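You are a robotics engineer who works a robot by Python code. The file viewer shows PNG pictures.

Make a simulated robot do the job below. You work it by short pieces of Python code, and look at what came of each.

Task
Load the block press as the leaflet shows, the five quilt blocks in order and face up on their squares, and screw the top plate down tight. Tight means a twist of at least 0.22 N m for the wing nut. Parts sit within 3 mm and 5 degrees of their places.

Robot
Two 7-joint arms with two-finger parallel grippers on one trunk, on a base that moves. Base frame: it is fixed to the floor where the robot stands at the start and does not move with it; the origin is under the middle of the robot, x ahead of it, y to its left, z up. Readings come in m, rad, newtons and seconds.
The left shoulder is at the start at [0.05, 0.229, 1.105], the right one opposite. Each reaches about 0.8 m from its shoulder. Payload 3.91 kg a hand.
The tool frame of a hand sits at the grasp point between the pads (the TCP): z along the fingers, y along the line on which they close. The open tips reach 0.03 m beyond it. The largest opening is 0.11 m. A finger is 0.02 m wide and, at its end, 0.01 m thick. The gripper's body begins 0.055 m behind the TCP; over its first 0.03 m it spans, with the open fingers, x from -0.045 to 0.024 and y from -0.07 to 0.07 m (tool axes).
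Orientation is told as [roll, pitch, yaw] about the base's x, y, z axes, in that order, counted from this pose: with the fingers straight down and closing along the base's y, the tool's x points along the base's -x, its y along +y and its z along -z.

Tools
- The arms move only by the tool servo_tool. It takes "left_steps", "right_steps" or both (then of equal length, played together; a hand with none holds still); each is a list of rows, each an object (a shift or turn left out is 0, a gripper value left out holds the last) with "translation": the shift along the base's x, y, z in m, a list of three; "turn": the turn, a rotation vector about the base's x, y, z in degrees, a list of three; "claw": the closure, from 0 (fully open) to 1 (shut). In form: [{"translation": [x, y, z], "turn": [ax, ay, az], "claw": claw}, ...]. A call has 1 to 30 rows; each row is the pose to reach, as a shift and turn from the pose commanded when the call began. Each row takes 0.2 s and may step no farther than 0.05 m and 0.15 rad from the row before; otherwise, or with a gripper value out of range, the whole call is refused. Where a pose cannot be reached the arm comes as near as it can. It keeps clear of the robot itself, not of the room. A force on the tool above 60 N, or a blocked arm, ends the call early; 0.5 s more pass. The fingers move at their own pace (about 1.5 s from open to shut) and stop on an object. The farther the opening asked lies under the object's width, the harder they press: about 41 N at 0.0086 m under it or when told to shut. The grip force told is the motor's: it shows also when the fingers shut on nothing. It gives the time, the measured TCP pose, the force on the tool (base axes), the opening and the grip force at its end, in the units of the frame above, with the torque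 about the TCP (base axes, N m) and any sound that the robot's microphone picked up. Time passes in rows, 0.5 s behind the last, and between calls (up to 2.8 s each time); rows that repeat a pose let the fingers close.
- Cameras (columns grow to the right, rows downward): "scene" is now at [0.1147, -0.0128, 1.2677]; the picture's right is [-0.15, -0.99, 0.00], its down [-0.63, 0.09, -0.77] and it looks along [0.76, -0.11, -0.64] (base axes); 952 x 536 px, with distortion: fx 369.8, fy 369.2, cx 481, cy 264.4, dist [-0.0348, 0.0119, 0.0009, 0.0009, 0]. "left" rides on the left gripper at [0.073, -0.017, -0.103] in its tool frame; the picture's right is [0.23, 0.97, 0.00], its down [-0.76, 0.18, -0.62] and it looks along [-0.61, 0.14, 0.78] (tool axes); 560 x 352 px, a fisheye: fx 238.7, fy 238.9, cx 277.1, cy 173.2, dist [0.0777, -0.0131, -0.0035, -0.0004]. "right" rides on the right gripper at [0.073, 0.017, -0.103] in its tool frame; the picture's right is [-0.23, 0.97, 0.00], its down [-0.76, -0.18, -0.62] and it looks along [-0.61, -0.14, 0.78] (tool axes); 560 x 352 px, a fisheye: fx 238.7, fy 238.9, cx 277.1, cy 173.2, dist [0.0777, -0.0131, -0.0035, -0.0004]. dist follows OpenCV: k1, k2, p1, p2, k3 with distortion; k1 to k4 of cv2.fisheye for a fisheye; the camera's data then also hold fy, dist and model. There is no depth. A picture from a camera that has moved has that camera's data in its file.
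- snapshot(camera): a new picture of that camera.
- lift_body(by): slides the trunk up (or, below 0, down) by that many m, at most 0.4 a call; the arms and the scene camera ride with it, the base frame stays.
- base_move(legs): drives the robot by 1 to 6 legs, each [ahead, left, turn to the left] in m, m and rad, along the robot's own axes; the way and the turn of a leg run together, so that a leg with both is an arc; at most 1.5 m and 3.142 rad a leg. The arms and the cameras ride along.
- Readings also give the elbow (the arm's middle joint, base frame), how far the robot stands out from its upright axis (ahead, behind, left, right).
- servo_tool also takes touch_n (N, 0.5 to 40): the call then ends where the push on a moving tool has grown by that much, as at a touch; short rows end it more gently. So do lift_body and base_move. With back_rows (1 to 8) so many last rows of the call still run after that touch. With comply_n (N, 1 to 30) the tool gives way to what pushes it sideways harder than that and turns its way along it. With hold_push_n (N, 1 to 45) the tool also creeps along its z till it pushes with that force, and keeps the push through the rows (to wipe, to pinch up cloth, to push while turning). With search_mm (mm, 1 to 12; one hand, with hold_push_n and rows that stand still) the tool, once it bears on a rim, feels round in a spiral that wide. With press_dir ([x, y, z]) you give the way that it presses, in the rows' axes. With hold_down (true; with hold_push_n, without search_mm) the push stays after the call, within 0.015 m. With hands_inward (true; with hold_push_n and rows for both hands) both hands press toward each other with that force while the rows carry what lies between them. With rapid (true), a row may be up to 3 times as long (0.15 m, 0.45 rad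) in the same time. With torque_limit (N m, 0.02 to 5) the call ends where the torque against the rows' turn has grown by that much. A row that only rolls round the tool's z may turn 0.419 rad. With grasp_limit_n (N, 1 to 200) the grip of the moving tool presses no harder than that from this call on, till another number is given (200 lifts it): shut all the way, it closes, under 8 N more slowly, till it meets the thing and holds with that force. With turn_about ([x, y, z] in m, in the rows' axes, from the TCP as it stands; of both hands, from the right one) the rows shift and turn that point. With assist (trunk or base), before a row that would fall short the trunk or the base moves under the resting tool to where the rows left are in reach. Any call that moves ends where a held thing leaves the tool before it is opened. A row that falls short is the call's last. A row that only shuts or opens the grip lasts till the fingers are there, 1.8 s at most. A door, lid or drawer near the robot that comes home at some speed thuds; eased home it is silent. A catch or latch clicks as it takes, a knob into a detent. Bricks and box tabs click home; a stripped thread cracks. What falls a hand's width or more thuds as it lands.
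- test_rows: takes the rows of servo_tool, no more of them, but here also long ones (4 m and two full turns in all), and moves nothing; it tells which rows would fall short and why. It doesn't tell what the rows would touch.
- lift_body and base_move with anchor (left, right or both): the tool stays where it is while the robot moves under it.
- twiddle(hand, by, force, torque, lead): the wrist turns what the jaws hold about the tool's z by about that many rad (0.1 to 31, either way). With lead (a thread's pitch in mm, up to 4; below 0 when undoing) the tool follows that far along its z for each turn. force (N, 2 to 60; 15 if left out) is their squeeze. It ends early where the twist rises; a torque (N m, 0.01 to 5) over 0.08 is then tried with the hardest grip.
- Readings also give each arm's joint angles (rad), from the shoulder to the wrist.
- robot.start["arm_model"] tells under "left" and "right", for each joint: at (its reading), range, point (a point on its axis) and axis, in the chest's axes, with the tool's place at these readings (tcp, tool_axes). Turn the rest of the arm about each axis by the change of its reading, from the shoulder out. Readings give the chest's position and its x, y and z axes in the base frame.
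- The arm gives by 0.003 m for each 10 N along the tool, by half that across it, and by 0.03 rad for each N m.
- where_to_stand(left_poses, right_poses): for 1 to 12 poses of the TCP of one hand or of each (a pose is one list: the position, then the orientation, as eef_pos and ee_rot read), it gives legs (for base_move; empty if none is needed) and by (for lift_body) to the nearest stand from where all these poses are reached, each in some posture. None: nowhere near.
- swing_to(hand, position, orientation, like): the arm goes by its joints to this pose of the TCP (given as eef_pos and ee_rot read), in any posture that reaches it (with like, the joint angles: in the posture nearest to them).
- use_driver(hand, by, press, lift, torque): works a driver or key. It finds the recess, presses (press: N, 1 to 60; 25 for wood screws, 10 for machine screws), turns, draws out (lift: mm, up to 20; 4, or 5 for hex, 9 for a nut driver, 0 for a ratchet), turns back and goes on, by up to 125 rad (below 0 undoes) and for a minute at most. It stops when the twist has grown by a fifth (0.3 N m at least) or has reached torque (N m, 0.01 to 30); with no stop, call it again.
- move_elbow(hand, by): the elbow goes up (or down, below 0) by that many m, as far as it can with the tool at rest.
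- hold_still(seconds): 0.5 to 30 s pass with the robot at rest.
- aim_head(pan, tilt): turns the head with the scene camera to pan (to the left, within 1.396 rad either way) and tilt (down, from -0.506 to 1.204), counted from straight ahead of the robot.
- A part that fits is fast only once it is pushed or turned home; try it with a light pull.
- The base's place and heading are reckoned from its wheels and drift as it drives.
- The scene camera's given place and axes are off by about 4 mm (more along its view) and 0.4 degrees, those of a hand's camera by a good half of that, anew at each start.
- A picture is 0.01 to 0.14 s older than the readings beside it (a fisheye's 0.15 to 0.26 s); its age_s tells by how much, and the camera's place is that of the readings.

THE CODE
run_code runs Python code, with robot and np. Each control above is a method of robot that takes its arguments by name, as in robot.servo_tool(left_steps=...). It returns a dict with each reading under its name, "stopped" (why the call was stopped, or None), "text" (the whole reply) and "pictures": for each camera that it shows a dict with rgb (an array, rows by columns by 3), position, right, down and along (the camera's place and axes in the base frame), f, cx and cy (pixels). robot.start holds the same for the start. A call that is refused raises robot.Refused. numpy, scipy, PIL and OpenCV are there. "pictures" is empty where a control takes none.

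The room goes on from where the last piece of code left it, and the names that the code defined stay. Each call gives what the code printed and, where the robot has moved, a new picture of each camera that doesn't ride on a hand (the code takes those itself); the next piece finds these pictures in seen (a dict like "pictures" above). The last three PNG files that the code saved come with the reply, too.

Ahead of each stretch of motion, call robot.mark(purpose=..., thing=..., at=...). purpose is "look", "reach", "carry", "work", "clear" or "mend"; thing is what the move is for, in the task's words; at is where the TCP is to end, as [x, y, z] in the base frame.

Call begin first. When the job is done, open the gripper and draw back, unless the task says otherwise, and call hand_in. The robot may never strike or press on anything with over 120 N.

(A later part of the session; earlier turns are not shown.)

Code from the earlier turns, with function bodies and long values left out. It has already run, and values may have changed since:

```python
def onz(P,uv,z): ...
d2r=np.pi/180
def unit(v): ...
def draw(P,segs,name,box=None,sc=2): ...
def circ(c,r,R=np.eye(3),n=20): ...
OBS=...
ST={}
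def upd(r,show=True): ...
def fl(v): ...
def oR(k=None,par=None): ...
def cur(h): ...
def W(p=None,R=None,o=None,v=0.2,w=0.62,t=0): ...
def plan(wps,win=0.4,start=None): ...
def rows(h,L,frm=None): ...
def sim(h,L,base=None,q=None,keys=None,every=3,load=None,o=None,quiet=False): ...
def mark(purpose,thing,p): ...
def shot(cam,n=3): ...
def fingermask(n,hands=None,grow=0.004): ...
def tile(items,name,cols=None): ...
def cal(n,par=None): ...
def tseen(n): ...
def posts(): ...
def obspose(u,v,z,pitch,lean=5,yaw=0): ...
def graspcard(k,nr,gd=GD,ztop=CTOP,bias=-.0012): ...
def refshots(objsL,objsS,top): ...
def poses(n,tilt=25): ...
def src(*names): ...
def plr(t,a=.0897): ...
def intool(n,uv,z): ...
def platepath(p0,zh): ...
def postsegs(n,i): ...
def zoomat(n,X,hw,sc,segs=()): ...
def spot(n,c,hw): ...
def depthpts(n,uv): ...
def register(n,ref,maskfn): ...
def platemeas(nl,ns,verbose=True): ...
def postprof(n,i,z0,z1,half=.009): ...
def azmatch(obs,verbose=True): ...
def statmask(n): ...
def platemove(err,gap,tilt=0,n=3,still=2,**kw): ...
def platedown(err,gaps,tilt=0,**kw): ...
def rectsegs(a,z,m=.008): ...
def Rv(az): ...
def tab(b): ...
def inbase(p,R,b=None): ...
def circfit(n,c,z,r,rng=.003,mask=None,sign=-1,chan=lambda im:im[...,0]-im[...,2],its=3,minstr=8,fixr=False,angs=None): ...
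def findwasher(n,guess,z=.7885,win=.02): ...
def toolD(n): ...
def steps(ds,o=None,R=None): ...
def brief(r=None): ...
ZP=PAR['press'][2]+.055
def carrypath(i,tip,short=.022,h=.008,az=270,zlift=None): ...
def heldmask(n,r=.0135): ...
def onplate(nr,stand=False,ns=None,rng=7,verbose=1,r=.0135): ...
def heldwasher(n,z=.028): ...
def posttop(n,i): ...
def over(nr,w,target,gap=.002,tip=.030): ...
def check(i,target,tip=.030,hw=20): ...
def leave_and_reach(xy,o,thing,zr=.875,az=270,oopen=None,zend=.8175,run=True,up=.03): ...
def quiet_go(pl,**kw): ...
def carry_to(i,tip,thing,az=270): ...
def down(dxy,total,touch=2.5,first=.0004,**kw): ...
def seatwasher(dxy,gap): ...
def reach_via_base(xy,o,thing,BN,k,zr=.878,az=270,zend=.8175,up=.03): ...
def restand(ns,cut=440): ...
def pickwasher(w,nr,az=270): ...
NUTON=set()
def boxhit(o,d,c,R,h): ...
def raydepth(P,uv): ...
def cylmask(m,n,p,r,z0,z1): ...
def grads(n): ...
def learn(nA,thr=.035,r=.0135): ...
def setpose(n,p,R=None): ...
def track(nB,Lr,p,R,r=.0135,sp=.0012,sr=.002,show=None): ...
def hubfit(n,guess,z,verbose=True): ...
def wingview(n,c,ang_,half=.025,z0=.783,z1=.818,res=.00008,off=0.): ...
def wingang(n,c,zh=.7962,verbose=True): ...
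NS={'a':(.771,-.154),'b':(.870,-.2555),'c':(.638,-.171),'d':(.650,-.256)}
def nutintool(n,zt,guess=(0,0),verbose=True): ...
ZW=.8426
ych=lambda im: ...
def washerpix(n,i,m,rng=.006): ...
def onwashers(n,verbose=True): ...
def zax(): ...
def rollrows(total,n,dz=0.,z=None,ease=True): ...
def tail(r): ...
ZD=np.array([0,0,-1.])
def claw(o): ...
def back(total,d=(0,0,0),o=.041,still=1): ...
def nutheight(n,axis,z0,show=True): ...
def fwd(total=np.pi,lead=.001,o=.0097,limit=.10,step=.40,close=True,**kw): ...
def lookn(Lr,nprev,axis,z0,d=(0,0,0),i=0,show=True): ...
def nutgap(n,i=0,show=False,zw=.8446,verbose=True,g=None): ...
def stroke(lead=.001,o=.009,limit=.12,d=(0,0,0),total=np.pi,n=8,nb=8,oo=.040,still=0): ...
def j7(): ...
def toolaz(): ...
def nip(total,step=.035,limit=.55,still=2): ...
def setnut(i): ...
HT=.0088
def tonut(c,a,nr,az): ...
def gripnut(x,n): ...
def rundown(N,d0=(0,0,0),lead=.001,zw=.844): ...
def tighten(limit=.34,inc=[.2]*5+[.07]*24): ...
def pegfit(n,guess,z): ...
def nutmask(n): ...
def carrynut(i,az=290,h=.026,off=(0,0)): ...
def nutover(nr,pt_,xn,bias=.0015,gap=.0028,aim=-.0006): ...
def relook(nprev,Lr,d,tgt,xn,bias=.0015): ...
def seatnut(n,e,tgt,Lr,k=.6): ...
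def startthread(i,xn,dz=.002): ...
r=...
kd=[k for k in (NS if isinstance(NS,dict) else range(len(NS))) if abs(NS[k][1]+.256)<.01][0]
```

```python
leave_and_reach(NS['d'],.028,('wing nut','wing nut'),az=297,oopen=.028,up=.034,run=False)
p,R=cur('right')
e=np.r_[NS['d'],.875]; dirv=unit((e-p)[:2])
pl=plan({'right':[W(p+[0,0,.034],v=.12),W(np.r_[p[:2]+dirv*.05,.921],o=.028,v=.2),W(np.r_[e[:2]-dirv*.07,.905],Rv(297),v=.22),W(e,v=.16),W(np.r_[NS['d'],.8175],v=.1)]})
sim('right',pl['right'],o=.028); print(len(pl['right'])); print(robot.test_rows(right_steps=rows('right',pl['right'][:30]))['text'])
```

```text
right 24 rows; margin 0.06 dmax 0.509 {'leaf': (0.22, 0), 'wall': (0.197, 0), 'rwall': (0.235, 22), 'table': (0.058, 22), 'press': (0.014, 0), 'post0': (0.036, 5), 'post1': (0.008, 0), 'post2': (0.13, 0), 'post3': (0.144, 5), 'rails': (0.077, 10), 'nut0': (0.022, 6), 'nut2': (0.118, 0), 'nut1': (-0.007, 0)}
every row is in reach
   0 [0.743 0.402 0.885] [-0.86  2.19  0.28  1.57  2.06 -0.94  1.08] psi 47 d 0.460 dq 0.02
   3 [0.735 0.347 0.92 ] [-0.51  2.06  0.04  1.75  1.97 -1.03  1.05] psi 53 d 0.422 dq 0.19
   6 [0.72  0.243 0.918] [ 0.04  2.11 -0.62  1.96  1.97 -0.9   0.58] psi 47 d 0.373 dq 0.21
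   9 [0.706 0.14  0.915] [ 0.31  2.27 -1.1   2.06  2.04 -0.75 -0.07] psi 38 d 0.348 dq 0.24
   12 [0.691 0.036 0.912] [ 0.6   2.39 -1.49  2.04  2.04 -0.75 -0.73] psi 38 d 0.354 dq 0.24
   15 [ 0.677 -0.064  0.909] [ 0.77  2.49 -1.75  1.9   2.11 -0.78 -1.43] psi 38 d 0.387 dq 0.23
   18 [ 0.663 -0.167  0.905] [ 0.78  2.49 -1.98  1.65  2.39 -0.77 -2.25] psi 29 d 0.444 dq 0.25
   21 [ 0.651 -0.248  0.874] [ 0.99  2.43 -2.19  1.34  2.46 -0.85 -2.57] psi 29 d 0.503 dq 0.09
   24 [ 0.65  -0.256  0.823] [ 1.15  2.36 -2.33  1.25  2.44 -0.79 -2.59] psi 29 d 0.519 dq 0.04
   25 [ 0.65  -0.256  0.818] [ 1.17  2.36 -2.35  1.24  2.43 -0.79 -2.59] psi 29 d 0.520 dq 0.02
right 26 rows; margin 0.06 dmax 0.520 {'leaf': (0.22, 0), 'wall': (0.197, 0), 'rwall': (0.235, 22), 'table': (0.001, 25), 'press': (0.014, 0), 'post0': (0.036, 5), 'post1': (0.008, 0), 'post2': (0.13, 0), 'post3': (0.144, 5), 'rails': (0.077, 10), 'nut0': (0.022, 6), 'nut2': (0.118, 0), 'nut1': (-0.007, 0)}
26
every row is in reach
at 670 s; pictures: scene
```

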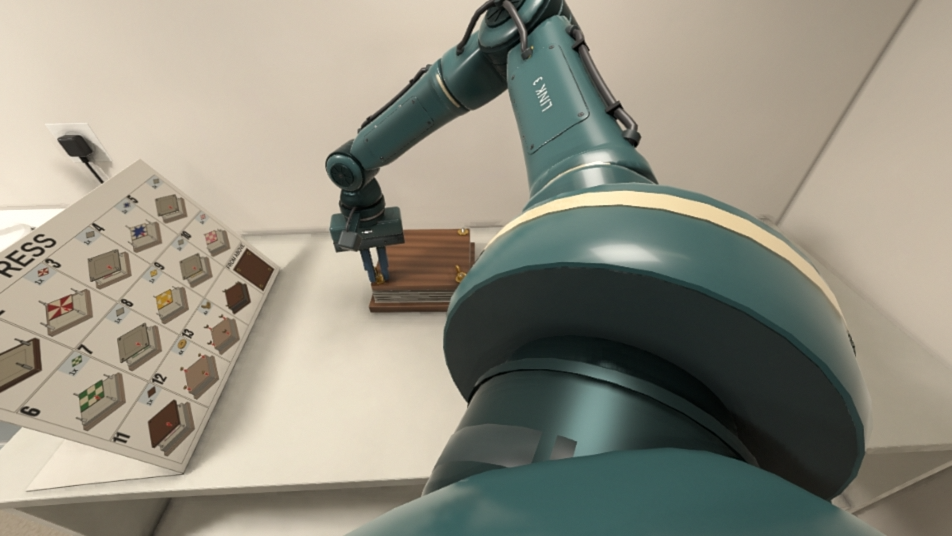

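```python
r=leave_and_reach(NS['d'],.028,('wing nut','wing nut'),az=297,oopen=.028,up=.034)
nr=shot('right',4); fingermask(nr); c=hubfit(nr,NS['d'],.7963); a=wingang(nr,c)
draw(cal(nr),circ(np.r_[c,.7963],.0068),'r.png',(180,40,380,220),4)
```

```text
right 24 rows; margin 0.06 dmax 0.509 {'leaf': (0.22, 0), 'wall': (0.197, 0), 'rwall': (0.235, 22), 'table': (0.058, 22), 'press': (0.014, 0), 'post0': (0.036, 5), 'post1': (0.008, 0), 'post2': (0.13, 0), 'post3': (0.144, 5), 'rails': (0.077, 10), 'nut0': (0.022, 6), 'nut2': (0.118, 0), 'nut1': (-0.007, 0)}
t 675.1 [ 0.6496 -0.257   0.8764] tilt [-0.38 -0.  ] F [0.1, 0.4, -0.5] T [0.01, 0.0, 0.01] open 0.0278 grip 0.1 | None []
q [1.187, 2.515, -2.087, 1.293, 2.159, -1.004, -2.456] psi 45
R280 hole [ 0.6515 -0.2581] r 0.0029 hub [ 0.6515 -0.2581] r 0.0070 n 48 rms 0.08
R280 wing heading 123.0
at 675 s; pictures: scene, r.png
```

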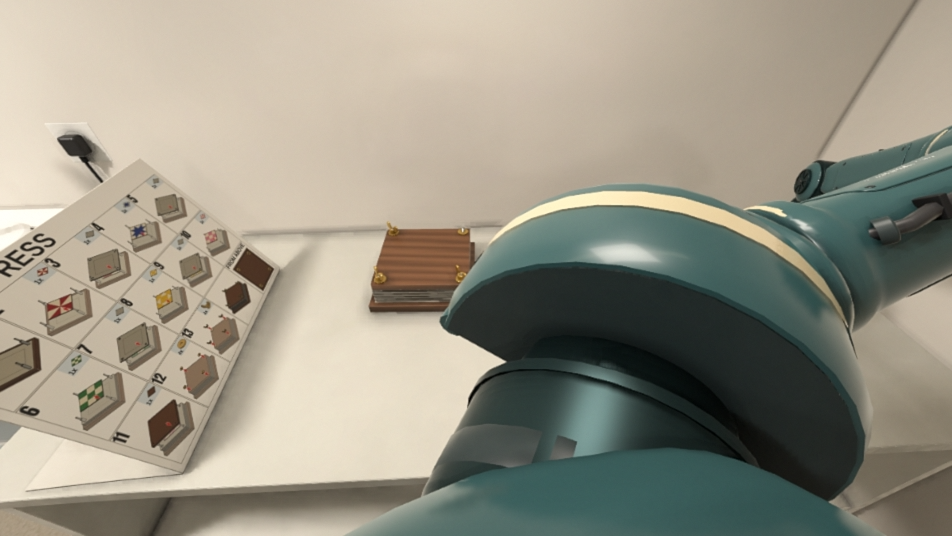

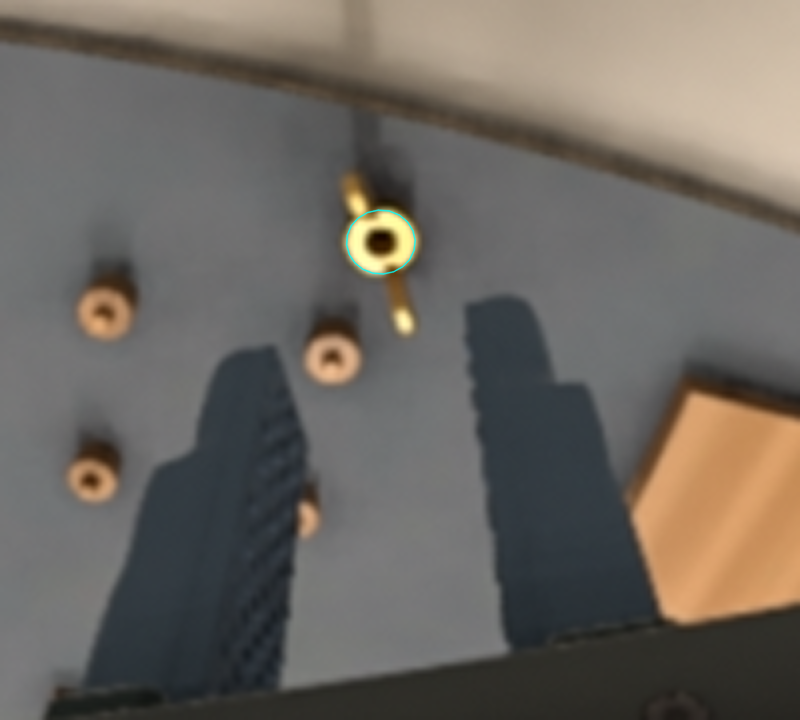

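```python
P=cal(nr); pg=onz(P,np.array([[180+332/4,40+358/4]]),.7975)[0]; d=pg[:2]-c; print('peg',pg.round(4),'along tool x %.1f mm'%(1000*d@[np.cos(300*d2r),np.sin(300*d2r)]))
if abs(d@[np.cos(300*d2r),np.sin(300*d2r)])>.019:
    out=tonut(c,300*d2r,nr,300)
    if out: x,n,r=out; print(x)
```

```text
peg [ 0.655  -0.2306  0.7975] along tool x -22.1 mm
right 6 rows; margin 0.09 dmax 0.523 {'leaf': (0.524, 0), 'wall': (0.282, 5), 'rwall': (0.232, 2), 'table': (0.006, 5), 'press': (0.408, 5), 'post0': (0.419, 0), 'post1': (0.473, 5), 'post2': (0.585, 0), 'post3': (0.496, 3), 'rails': (0.226, 5), 'nut0': (0.4, 5), 'nut2': (0.565, 0), 'nut1': (0.452, 5)}
t 676.4 [ 0.6485 -0.2588  0.8227] tilt [-0.02 -0.08] F [0.0, 0.2, -0.2] T [-0.02, -0.02, -0.02] open 0.0278 grip 0.0 | None []
nut in tool [-0.49 -2.08 26.4 ] r 3.17 hub (array([-0.52, -2.1 ]), np.float64(6.9), 48)
offset [0.0016 0.0015]
t 678.0 [ 0.6529 -0.2593  0.8177] tilt [-0.02 -0.08] F [-0.1, 0.4, 1.1] T [0.02, 0.01, 0.01] open 0.0278 grip 0.0 | stopped in row 6 (right hand): the force on the tool changed by as much as was asked; the commanded pose now lies on the row's line, as far along as the tool got []
nut in tool [-0.71  0.52 21.2 ] r 3.13 hub (array([-0.63,  0.43]), np.float64(6.88), 48)
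R282 wing heading 122.2
tool heading 120.0
[-0.0007  0.0005  0.0212]
at 678 s; pictures: scene, b.png
```

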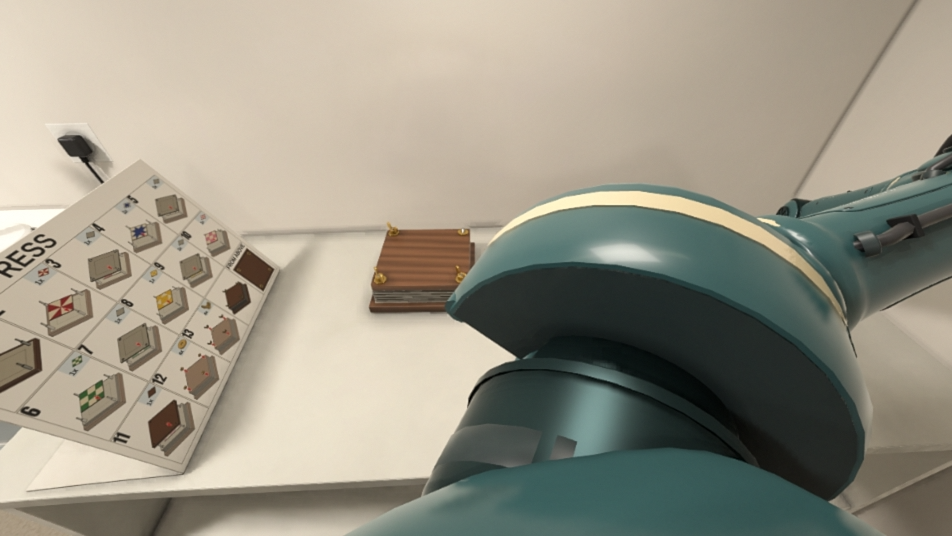

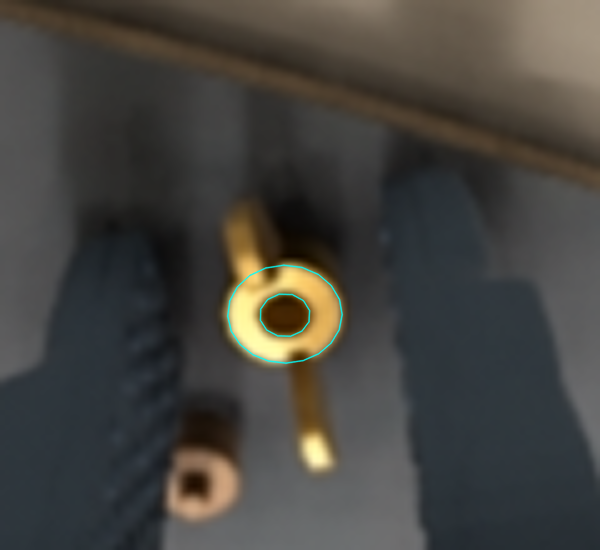

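```python
ok=gripnut(x,n); print(ok)
if ok:
    nr=carrynut(3,off=(-.0005,.003))
    if nr is not None:
        onwashers(nr); pt=posttop(nr,3); xn,cn=nutintool(nr,.0303-HT); print(pt,posts()[3])
        draw(cal(nr),circ(cn,.0068)+circ(np.r_[pt,ZP],.0022,n=12),'a.png',(200,50,360,200),5)
```

```text
t 679.3 [ 0.6525 -0.2593  0.8179] tilt [ 0.47 -0.13] F [-0.2, 0.0, 0.2] T [-0.02, -0.01, -0.01] open 0.0127 grip 25.6 | None ['right_mean force: [-0.03, -0.22, 0.01]']
True
right 22 rows; margin 0.10 dmax 0.536 {'leaf': (0.392, 18), 'wall': (0.046, 21), 'rwall': (0.234, 0), 'table': (0.006, 0), 'press': (0.04, 21), 'post0': (0.121, 14), 'post1': (0.19, 21), 'post2': (0.131, 18), 'post3': (0.028, 18), 'rails': (0.072, 8), 'nut0': (0.101, 14), 'nut2': (0.116, 18), 'nut1': (0.171, 18)}
t 683.8 [0.8854 0.2503 0.9111] tilt [-0.35  0.12] F [0.2, 1.0, -0.4] T [0.03, -0.01, 0.0] open 0.0127 grip 26.2 | None ['right_mean force: [0.02, 0.25, -0.2]']
q [0.674, 1.375, -0.572, 1.131, 1.391, -1.609, -1.182] [4.189, -1.745]
washers {0: (np.float64(11.11), 32), 3: (np.float64(10.95), 31)} res [-0.19  0.33  0.12 -0.36] D [-0.6 -2.2 -1.8] tilt [-0.31  0.03]
post top [ 0.11 -1.04] (np.float64(0.0015027011716186522), 48, np.float64(0.036041773869486184))
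nut in tool [-0.69  0.01 21.5 ] r 3.18 hub (array([-0.59, -0.21]), np.float64(6.8), 48)
[0.8861 0.244 ] [0.886  0.2451 0.7977]
at 684 s; pictures: scene, r.png, a.png
```

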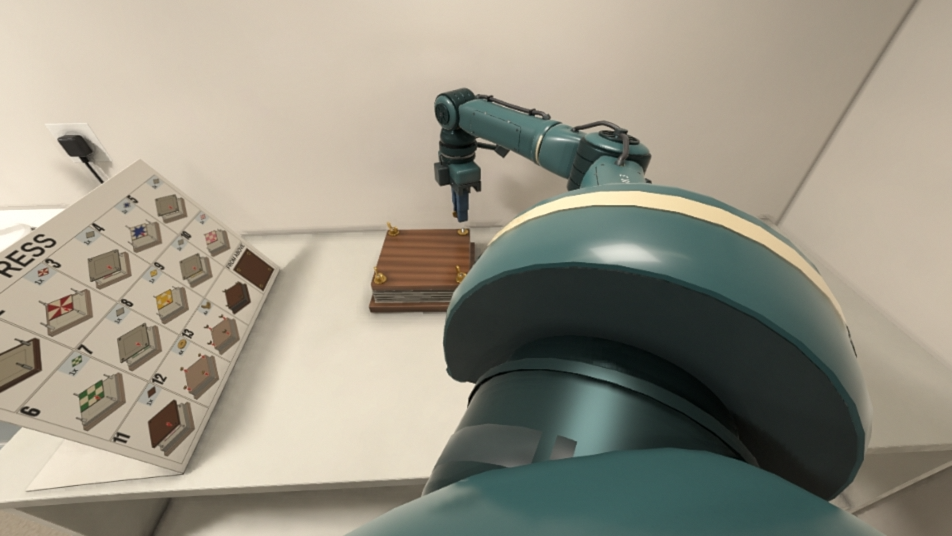

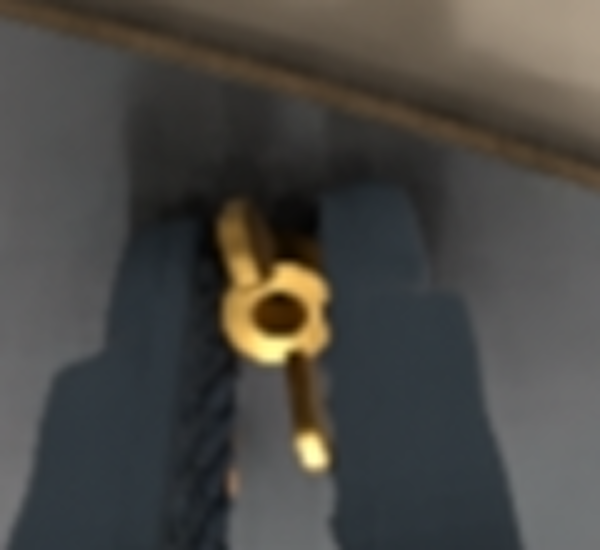

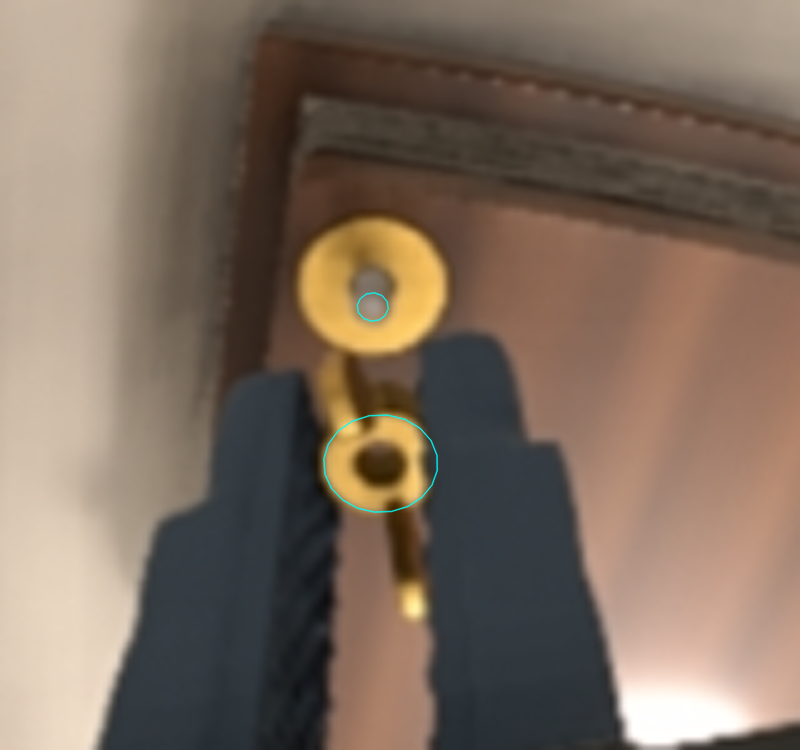

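```python
X=np.r_[pt,ZP]; Xm=np.r_[posts()[3][:2],ZP]
tile([zoomat(nr,X,20,16,circ(X,.0022,n=16)+circ(np.r_[pt,ZW],.011)+circ(np.r_[pt,ZW],.003)),zoomat(nr,X,20,16,circ(Xm,.0022,n=16)+circ(np.r_[Xm[:2],ZW],.011)),zoomat(nr,X,20,16)],'b.png')
```

```text
at 684 s; pictures: b.png
```

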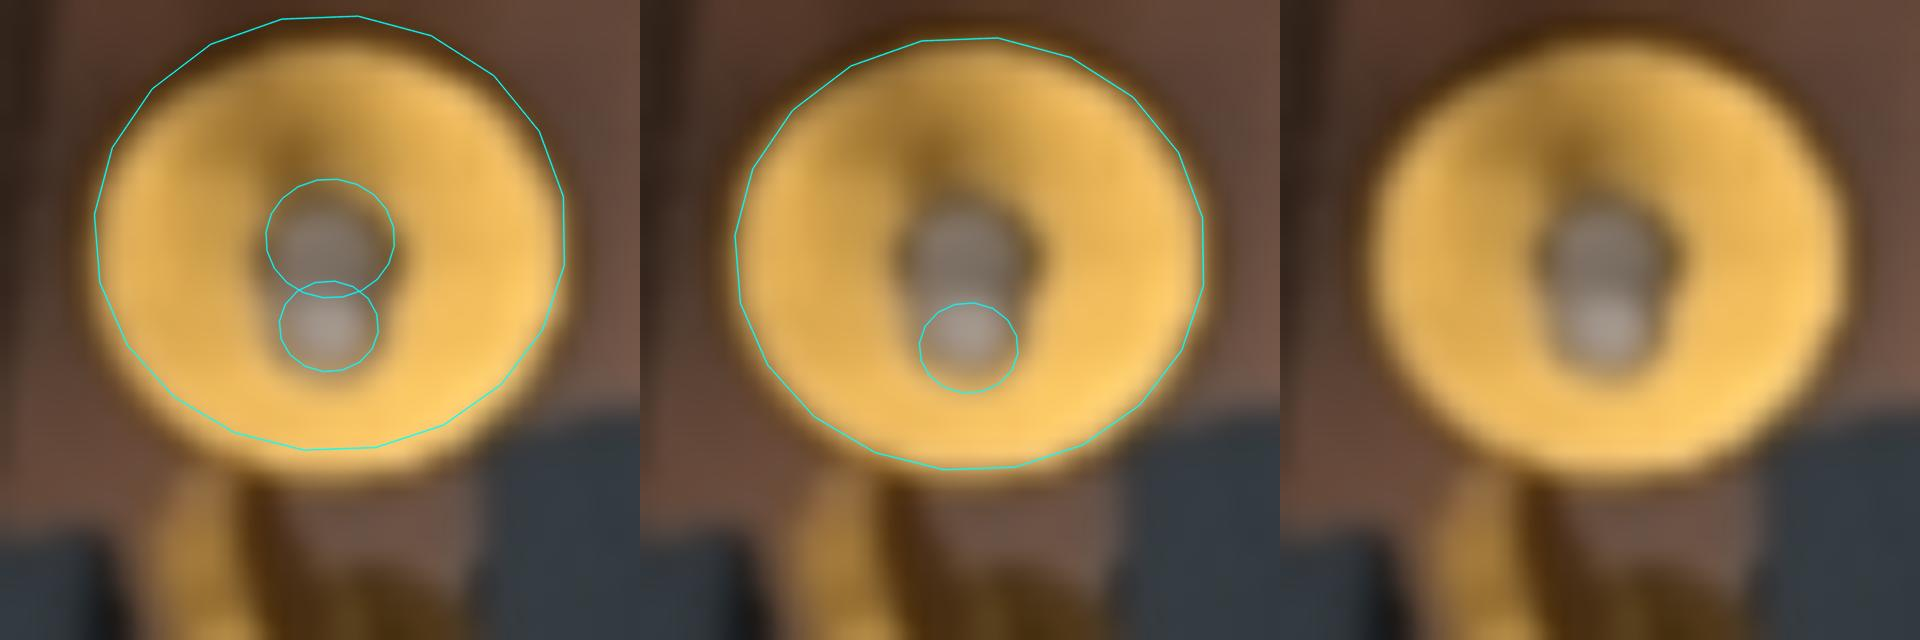

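```python
n,e,tgt,Lr=nutover(nr,pt,xn,aim=-.0005)
```

```text
asked [  1.63  -4.9  -21.96]
t 685.3 [0.887  0.2418 0.8899] tilt [-0.35  0.12] F [0.1, -0.6, -0.4] T [0.0, 0.02, -0.02] open 0.0127 grip 26.5 | None ['right_mean force: [0.54, -0.18, -0.26]']
 track 1547 of 2191 med 0.32 vs commanded (mm) [ 0.39 -0.75  0.91] rot [ 0.1 -0.6  0.7]
nut - post (mm) [ 0.41 -0.75  3.71]
at 685 s; pictures: scene, r.png, b.png
```

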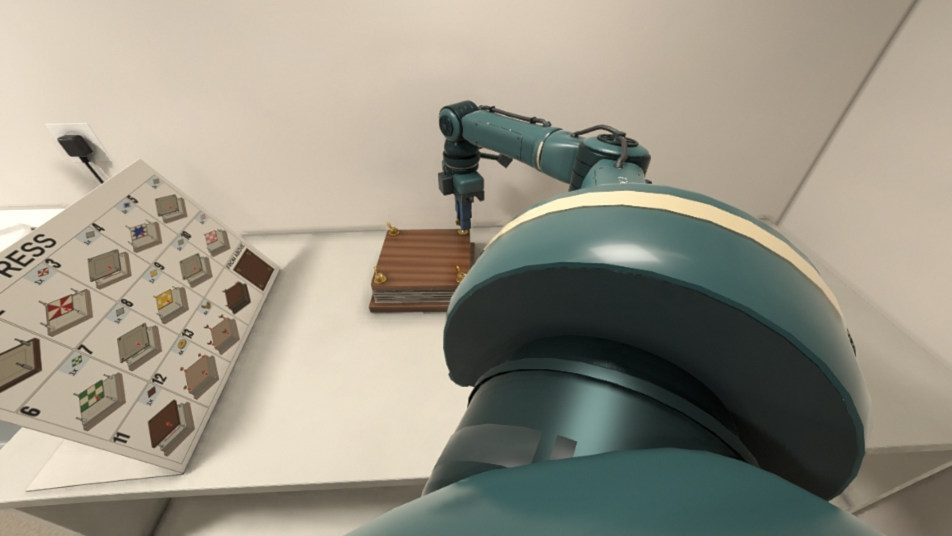

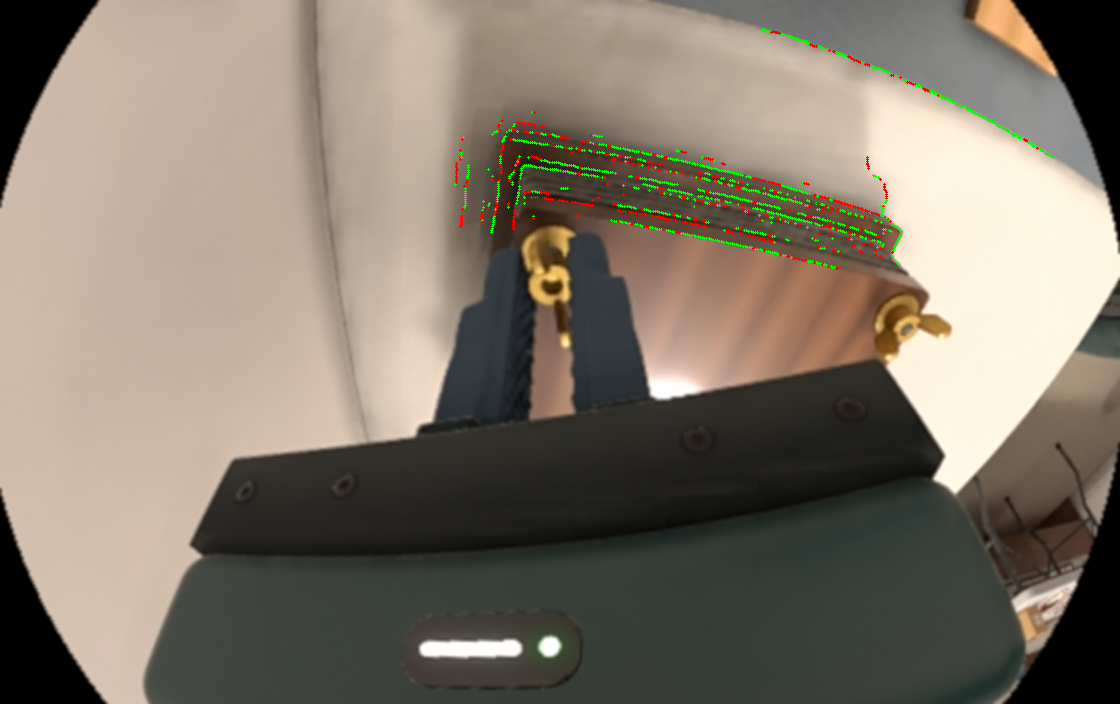

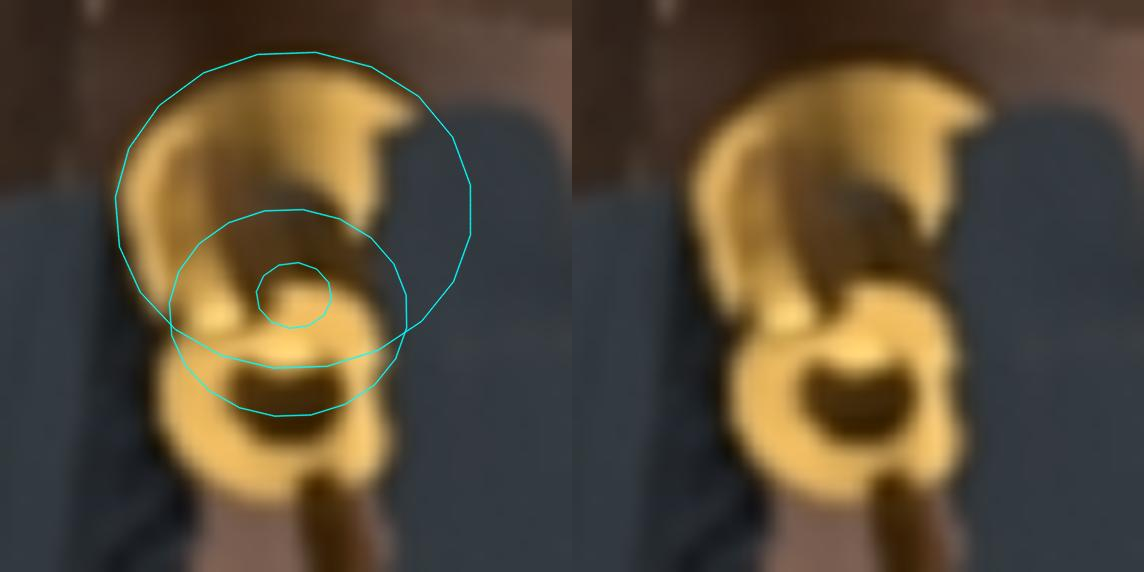

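```python
n2,e2=seatnut(n,e,tgt,Lr,k=.8)
```

```text
went [-0.   2.  -7.8]
t 687.1 [0.887  0.2438 0.8821] tilt [-0.27  0.08] F [-1.3, -1.9, 4.0] T [-0.05, 0.03, 0.01] open 0.0127 grip 25.1 | None []
 track 1481 of 2191 med 0.31 vs commanded (mm) [ 0.05  0.06 -0.77] rot [ 0.9 -0.5 -0.9]
nut - post (mm) [ 0.15 -0.06 -4.85]
at 687 s; pictures: scene, b.png
```

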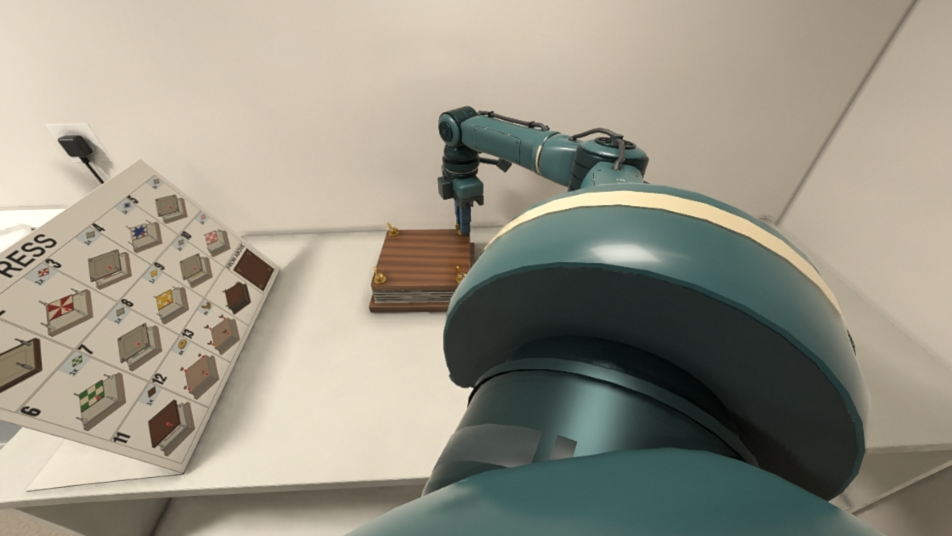

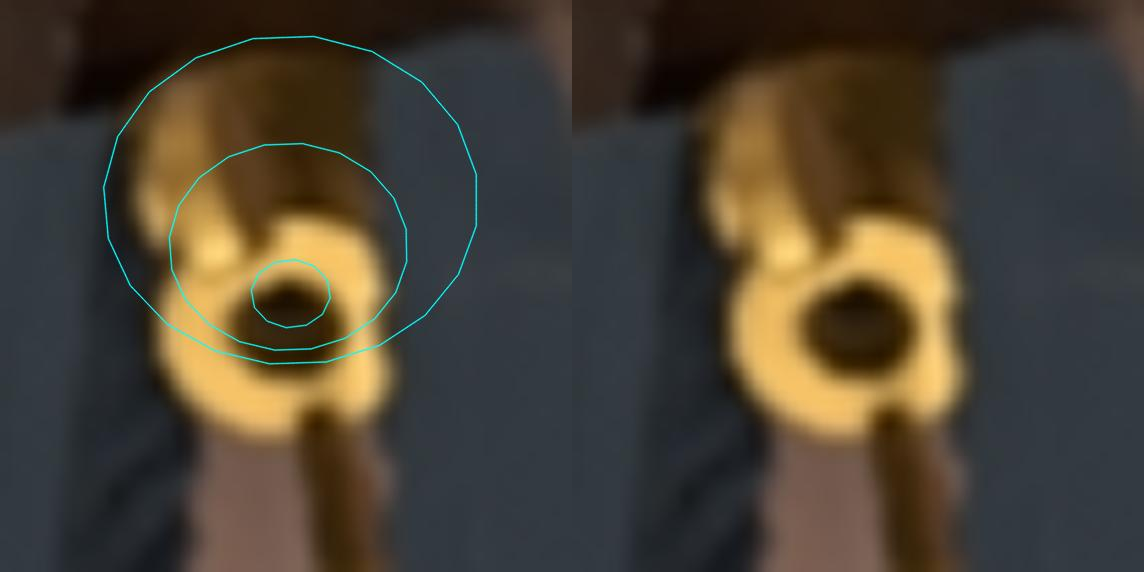

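```python
p,R=cur('right'); L=[(p,Rv(290-a_),None) for a_ in np.arange(0,181,18)]; sim('right',L,quiet=True,o=.041,keys=['wall','nut0','nut1','nut2'])
r=startthread(3,xn,dz=.002)
if r is not None and not r['stopped']:
    n=shot('right',8); g=nutgap(n,show=True,zw=.844)
```

```text
right 11 rows; margin 0.48 dmax 0.540 {'wall': (0.044, 0), 'nut0': (0.098, 1), 'nut1': (0.149, 8), 'nut2': (0.098, 6)}
t 689.6 [0.8859 0.2453 0.8802] tilt [ 0.35 -0.3 ] F [-0.6, -2.2, 3.9] T [-0.04, 0.04, 0.08] open 0.012 grip 23.4 | None []
[0.518, 1.328, -0.431, 1.115, 1.33, -1.567, 1.946]
t 692.6 [0.886  0.2438 0.8835] tilt [-0.15  0.25] F [0.0, 0.1, 0.0] T [0.0, -0.01, -0.04] open 0.0412 grip 0.1 | None ['right_mean force: [-0.3, 0.16, 0.46]']
hub top over washer 12.68 mm (washer pts 41 rms 0.04, side 0.13); nut in tool [-1.92 -0.27 25.74] wing vs tool 19.3
at 693 s; pictures: scene, b.png
```

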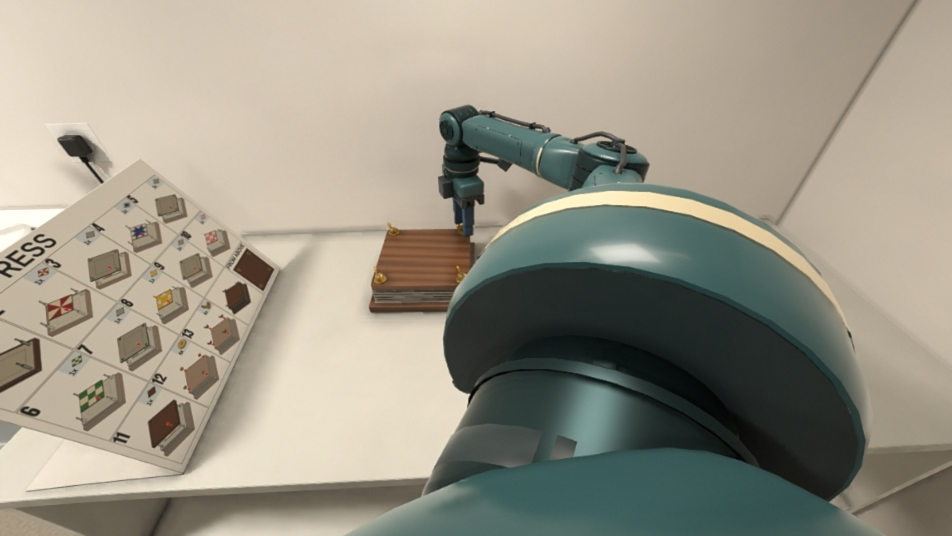

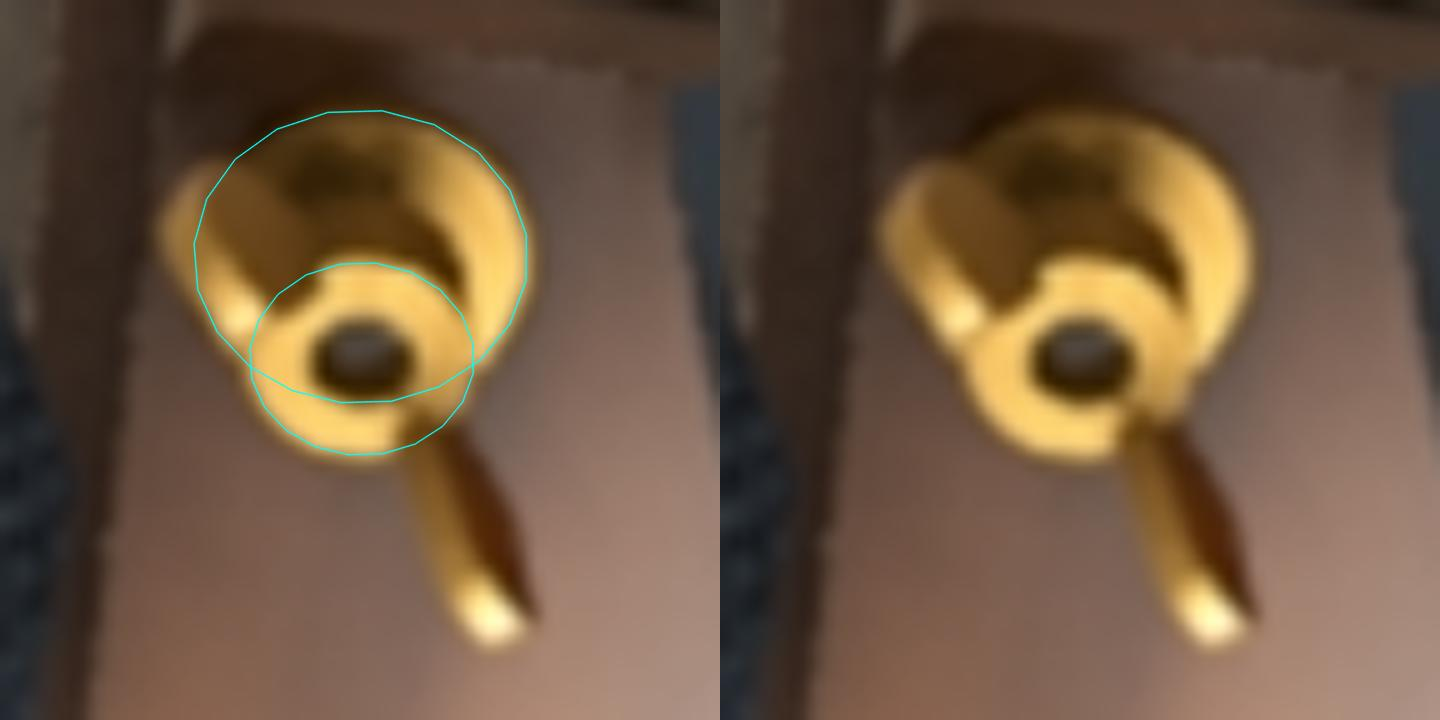

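```python
def stroke(lead=.001,o=.009,limit=.12,d=(0,0,0),total=np.pi,n=8,nb=8,oo=.040,still=0):
    dz=lead*total/2/np.pi; d=oR().T@np.array(d,float); T_=lambda s:fl(ZD*np.degrees(total)*s)
    rws=[{'claw':claw(o),'translation':fl(d)}]+[{'translation':fl(d+[0,0,-dz*k/n]),'turn':T_(k/n)} for k in range(1,n+1)]; rws+=[dict(rws[-1]),dict(rws[-1],claw=claw(oo))]
    rws+=[{'translation':fl(np.array([0,0,-dz])+d),'turn':T_(k/nb)} for k in range(nb-1,-1,-1)]; rws+=[dict(rws[-1])]*still
    return rws
def rundown(N,d0=(0,0,0),lead=.001,zw=.844):
    for k in range(N):
        rws=stroke(lead=lead,d=d0 if k==0 else (0,0,0),still=2 if k==N-1 else 0)
        if k==0 and np.any(d0): rws=[{'translation':rws[0]['translation']}]+rws
        r=upd(robot.servo_tool(right_steps=rws,torque_limit=.22),False)
        if r['stopped']: print('stroke',k); brief(); return None
    brief(); n=shot('right',8); return nutgap(n,show=True,zw=zw)
Rt=tseen(n)[1]; d0=Rt@[-.0014,-.0003,0]; d0[2]=-.0012
mark('work','wing nut',np.r_[posts()[3][:2],.879])
g=rundown(4,d0)
```

```text
t 715.2 [0.8863 0.2478 0.8789] tilt [-0.39  0.22] F [0.1, 0.5, 0.0] T [0.02, 0.01, 0.01] open 0.0404 grip 0.0 | None ['right_mean force: [0.03, 0.03, 0.08]']
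hub top over washer 10.44 mm (washer pts 42 rms 0.07, side 0.11); nut in tool [ 0.6   0.03 24.62] wing vs tool 21.2
at 715 s; pictures: scene, b.png
```

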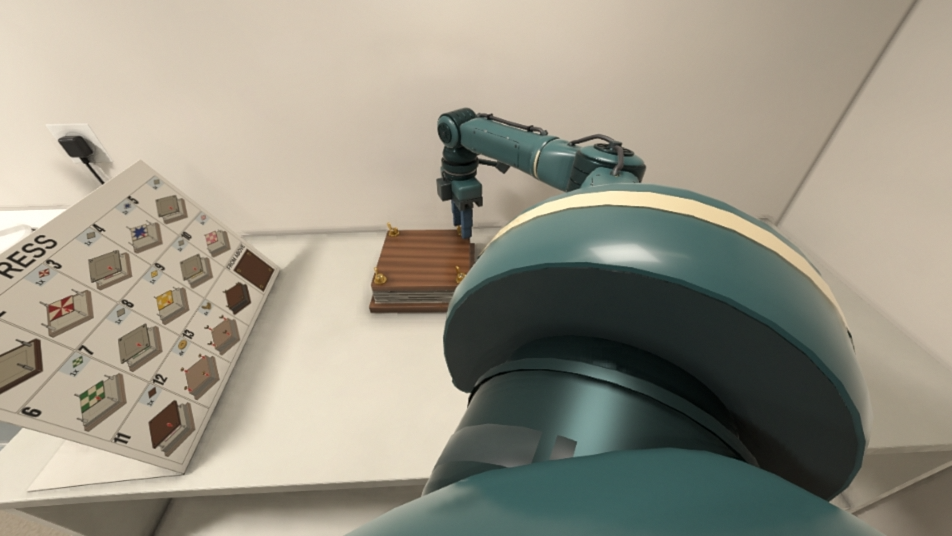

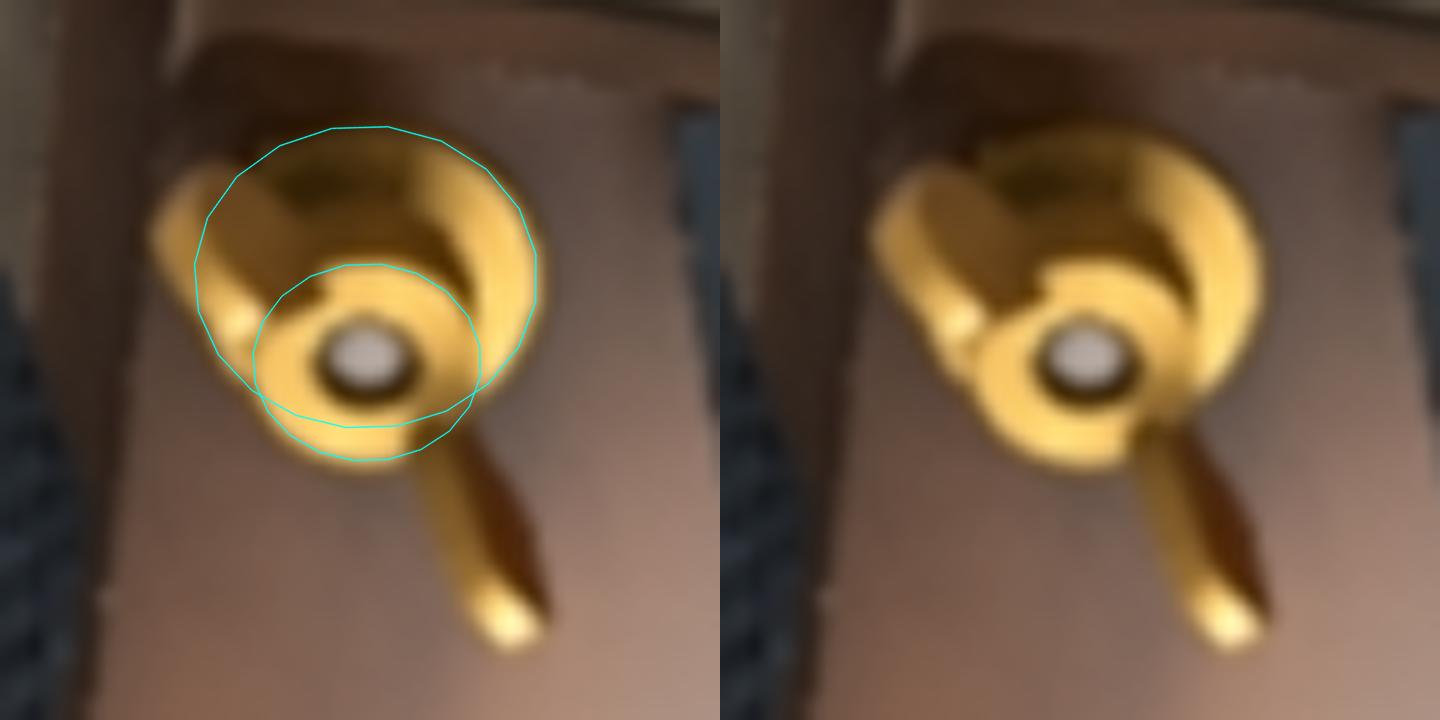

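```python
g=rundown(5,lead=.0006)
```

```text
t 743.7 [0.8863 0.246  0.8783] tilt [-0.31  0.19] F [0.1, -0.4, -0.6] T [0.0, -0.02, 0.0] open 0.0406 grip 0.2 | None ['right_mean force: [-0.14, -0.03, 0.22]']
hub top over washer 8.33 mm (washer pts 44 rms 0.04, side 0.10); nut in tool [-0.07 -0.09 25.03] wing vs tool 23.9
at 744 s; pictures: scene, b.png
```

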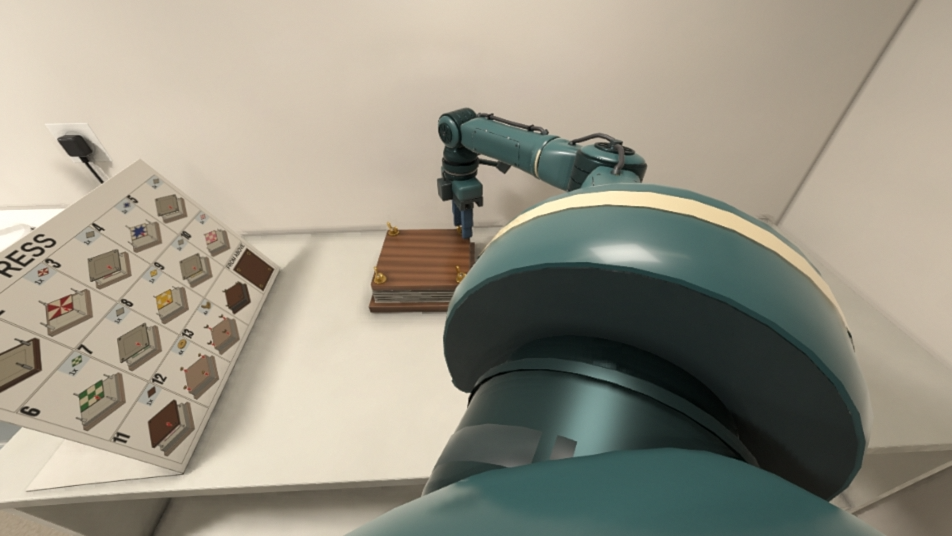

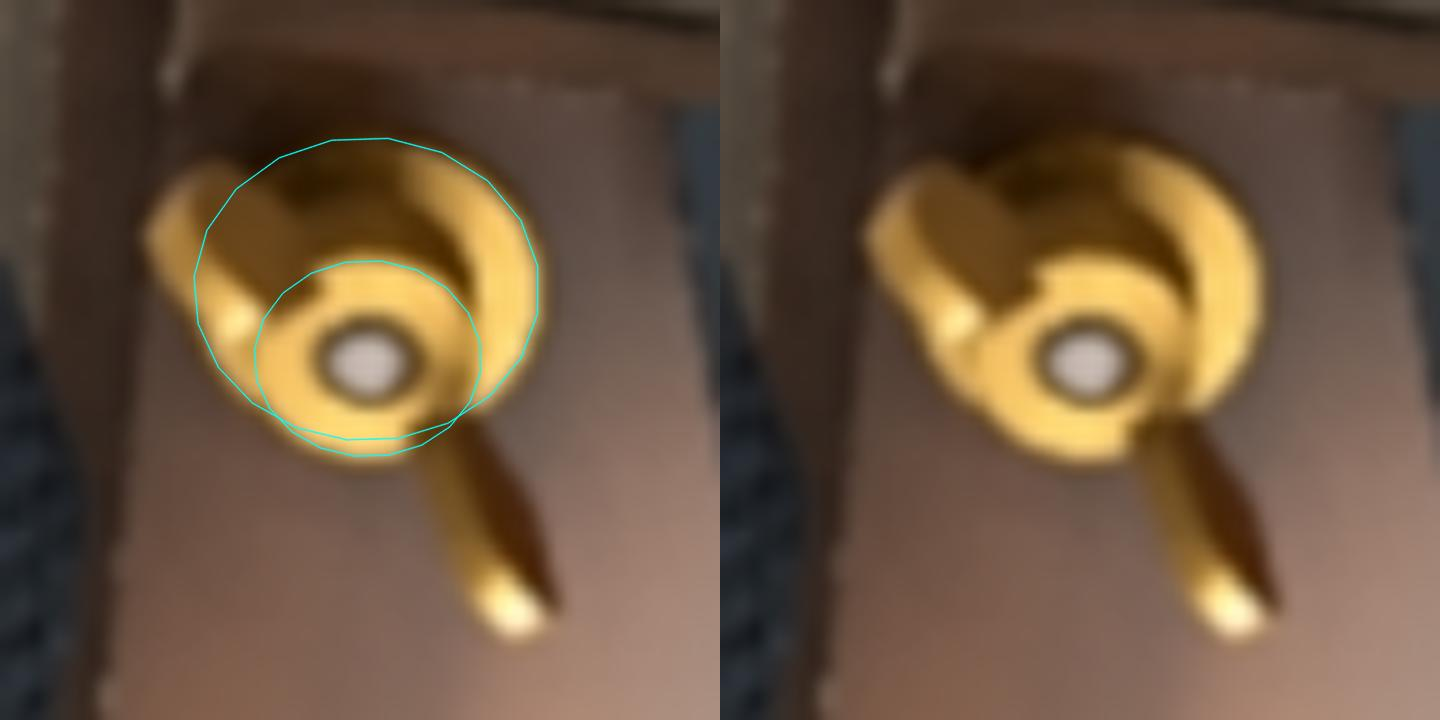

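```python
r=tighten(inc=[.2]*5+[.07]*24)
```

```text
t 750.1 [0.8864 0.2457 0.8783] tilt [ 0.58 -0.13] F [-0.3, -1.4, 0.0] T [-0.01, -0.04, -0.07] open 0.0122 grip 40.8 | stopped in row 17 (right hand): the torque grew by the amount asked; the commanded pose is now the measured one []
turned 93.3 az 197
at 750 s; pictures: scene, r.png, a.png
```

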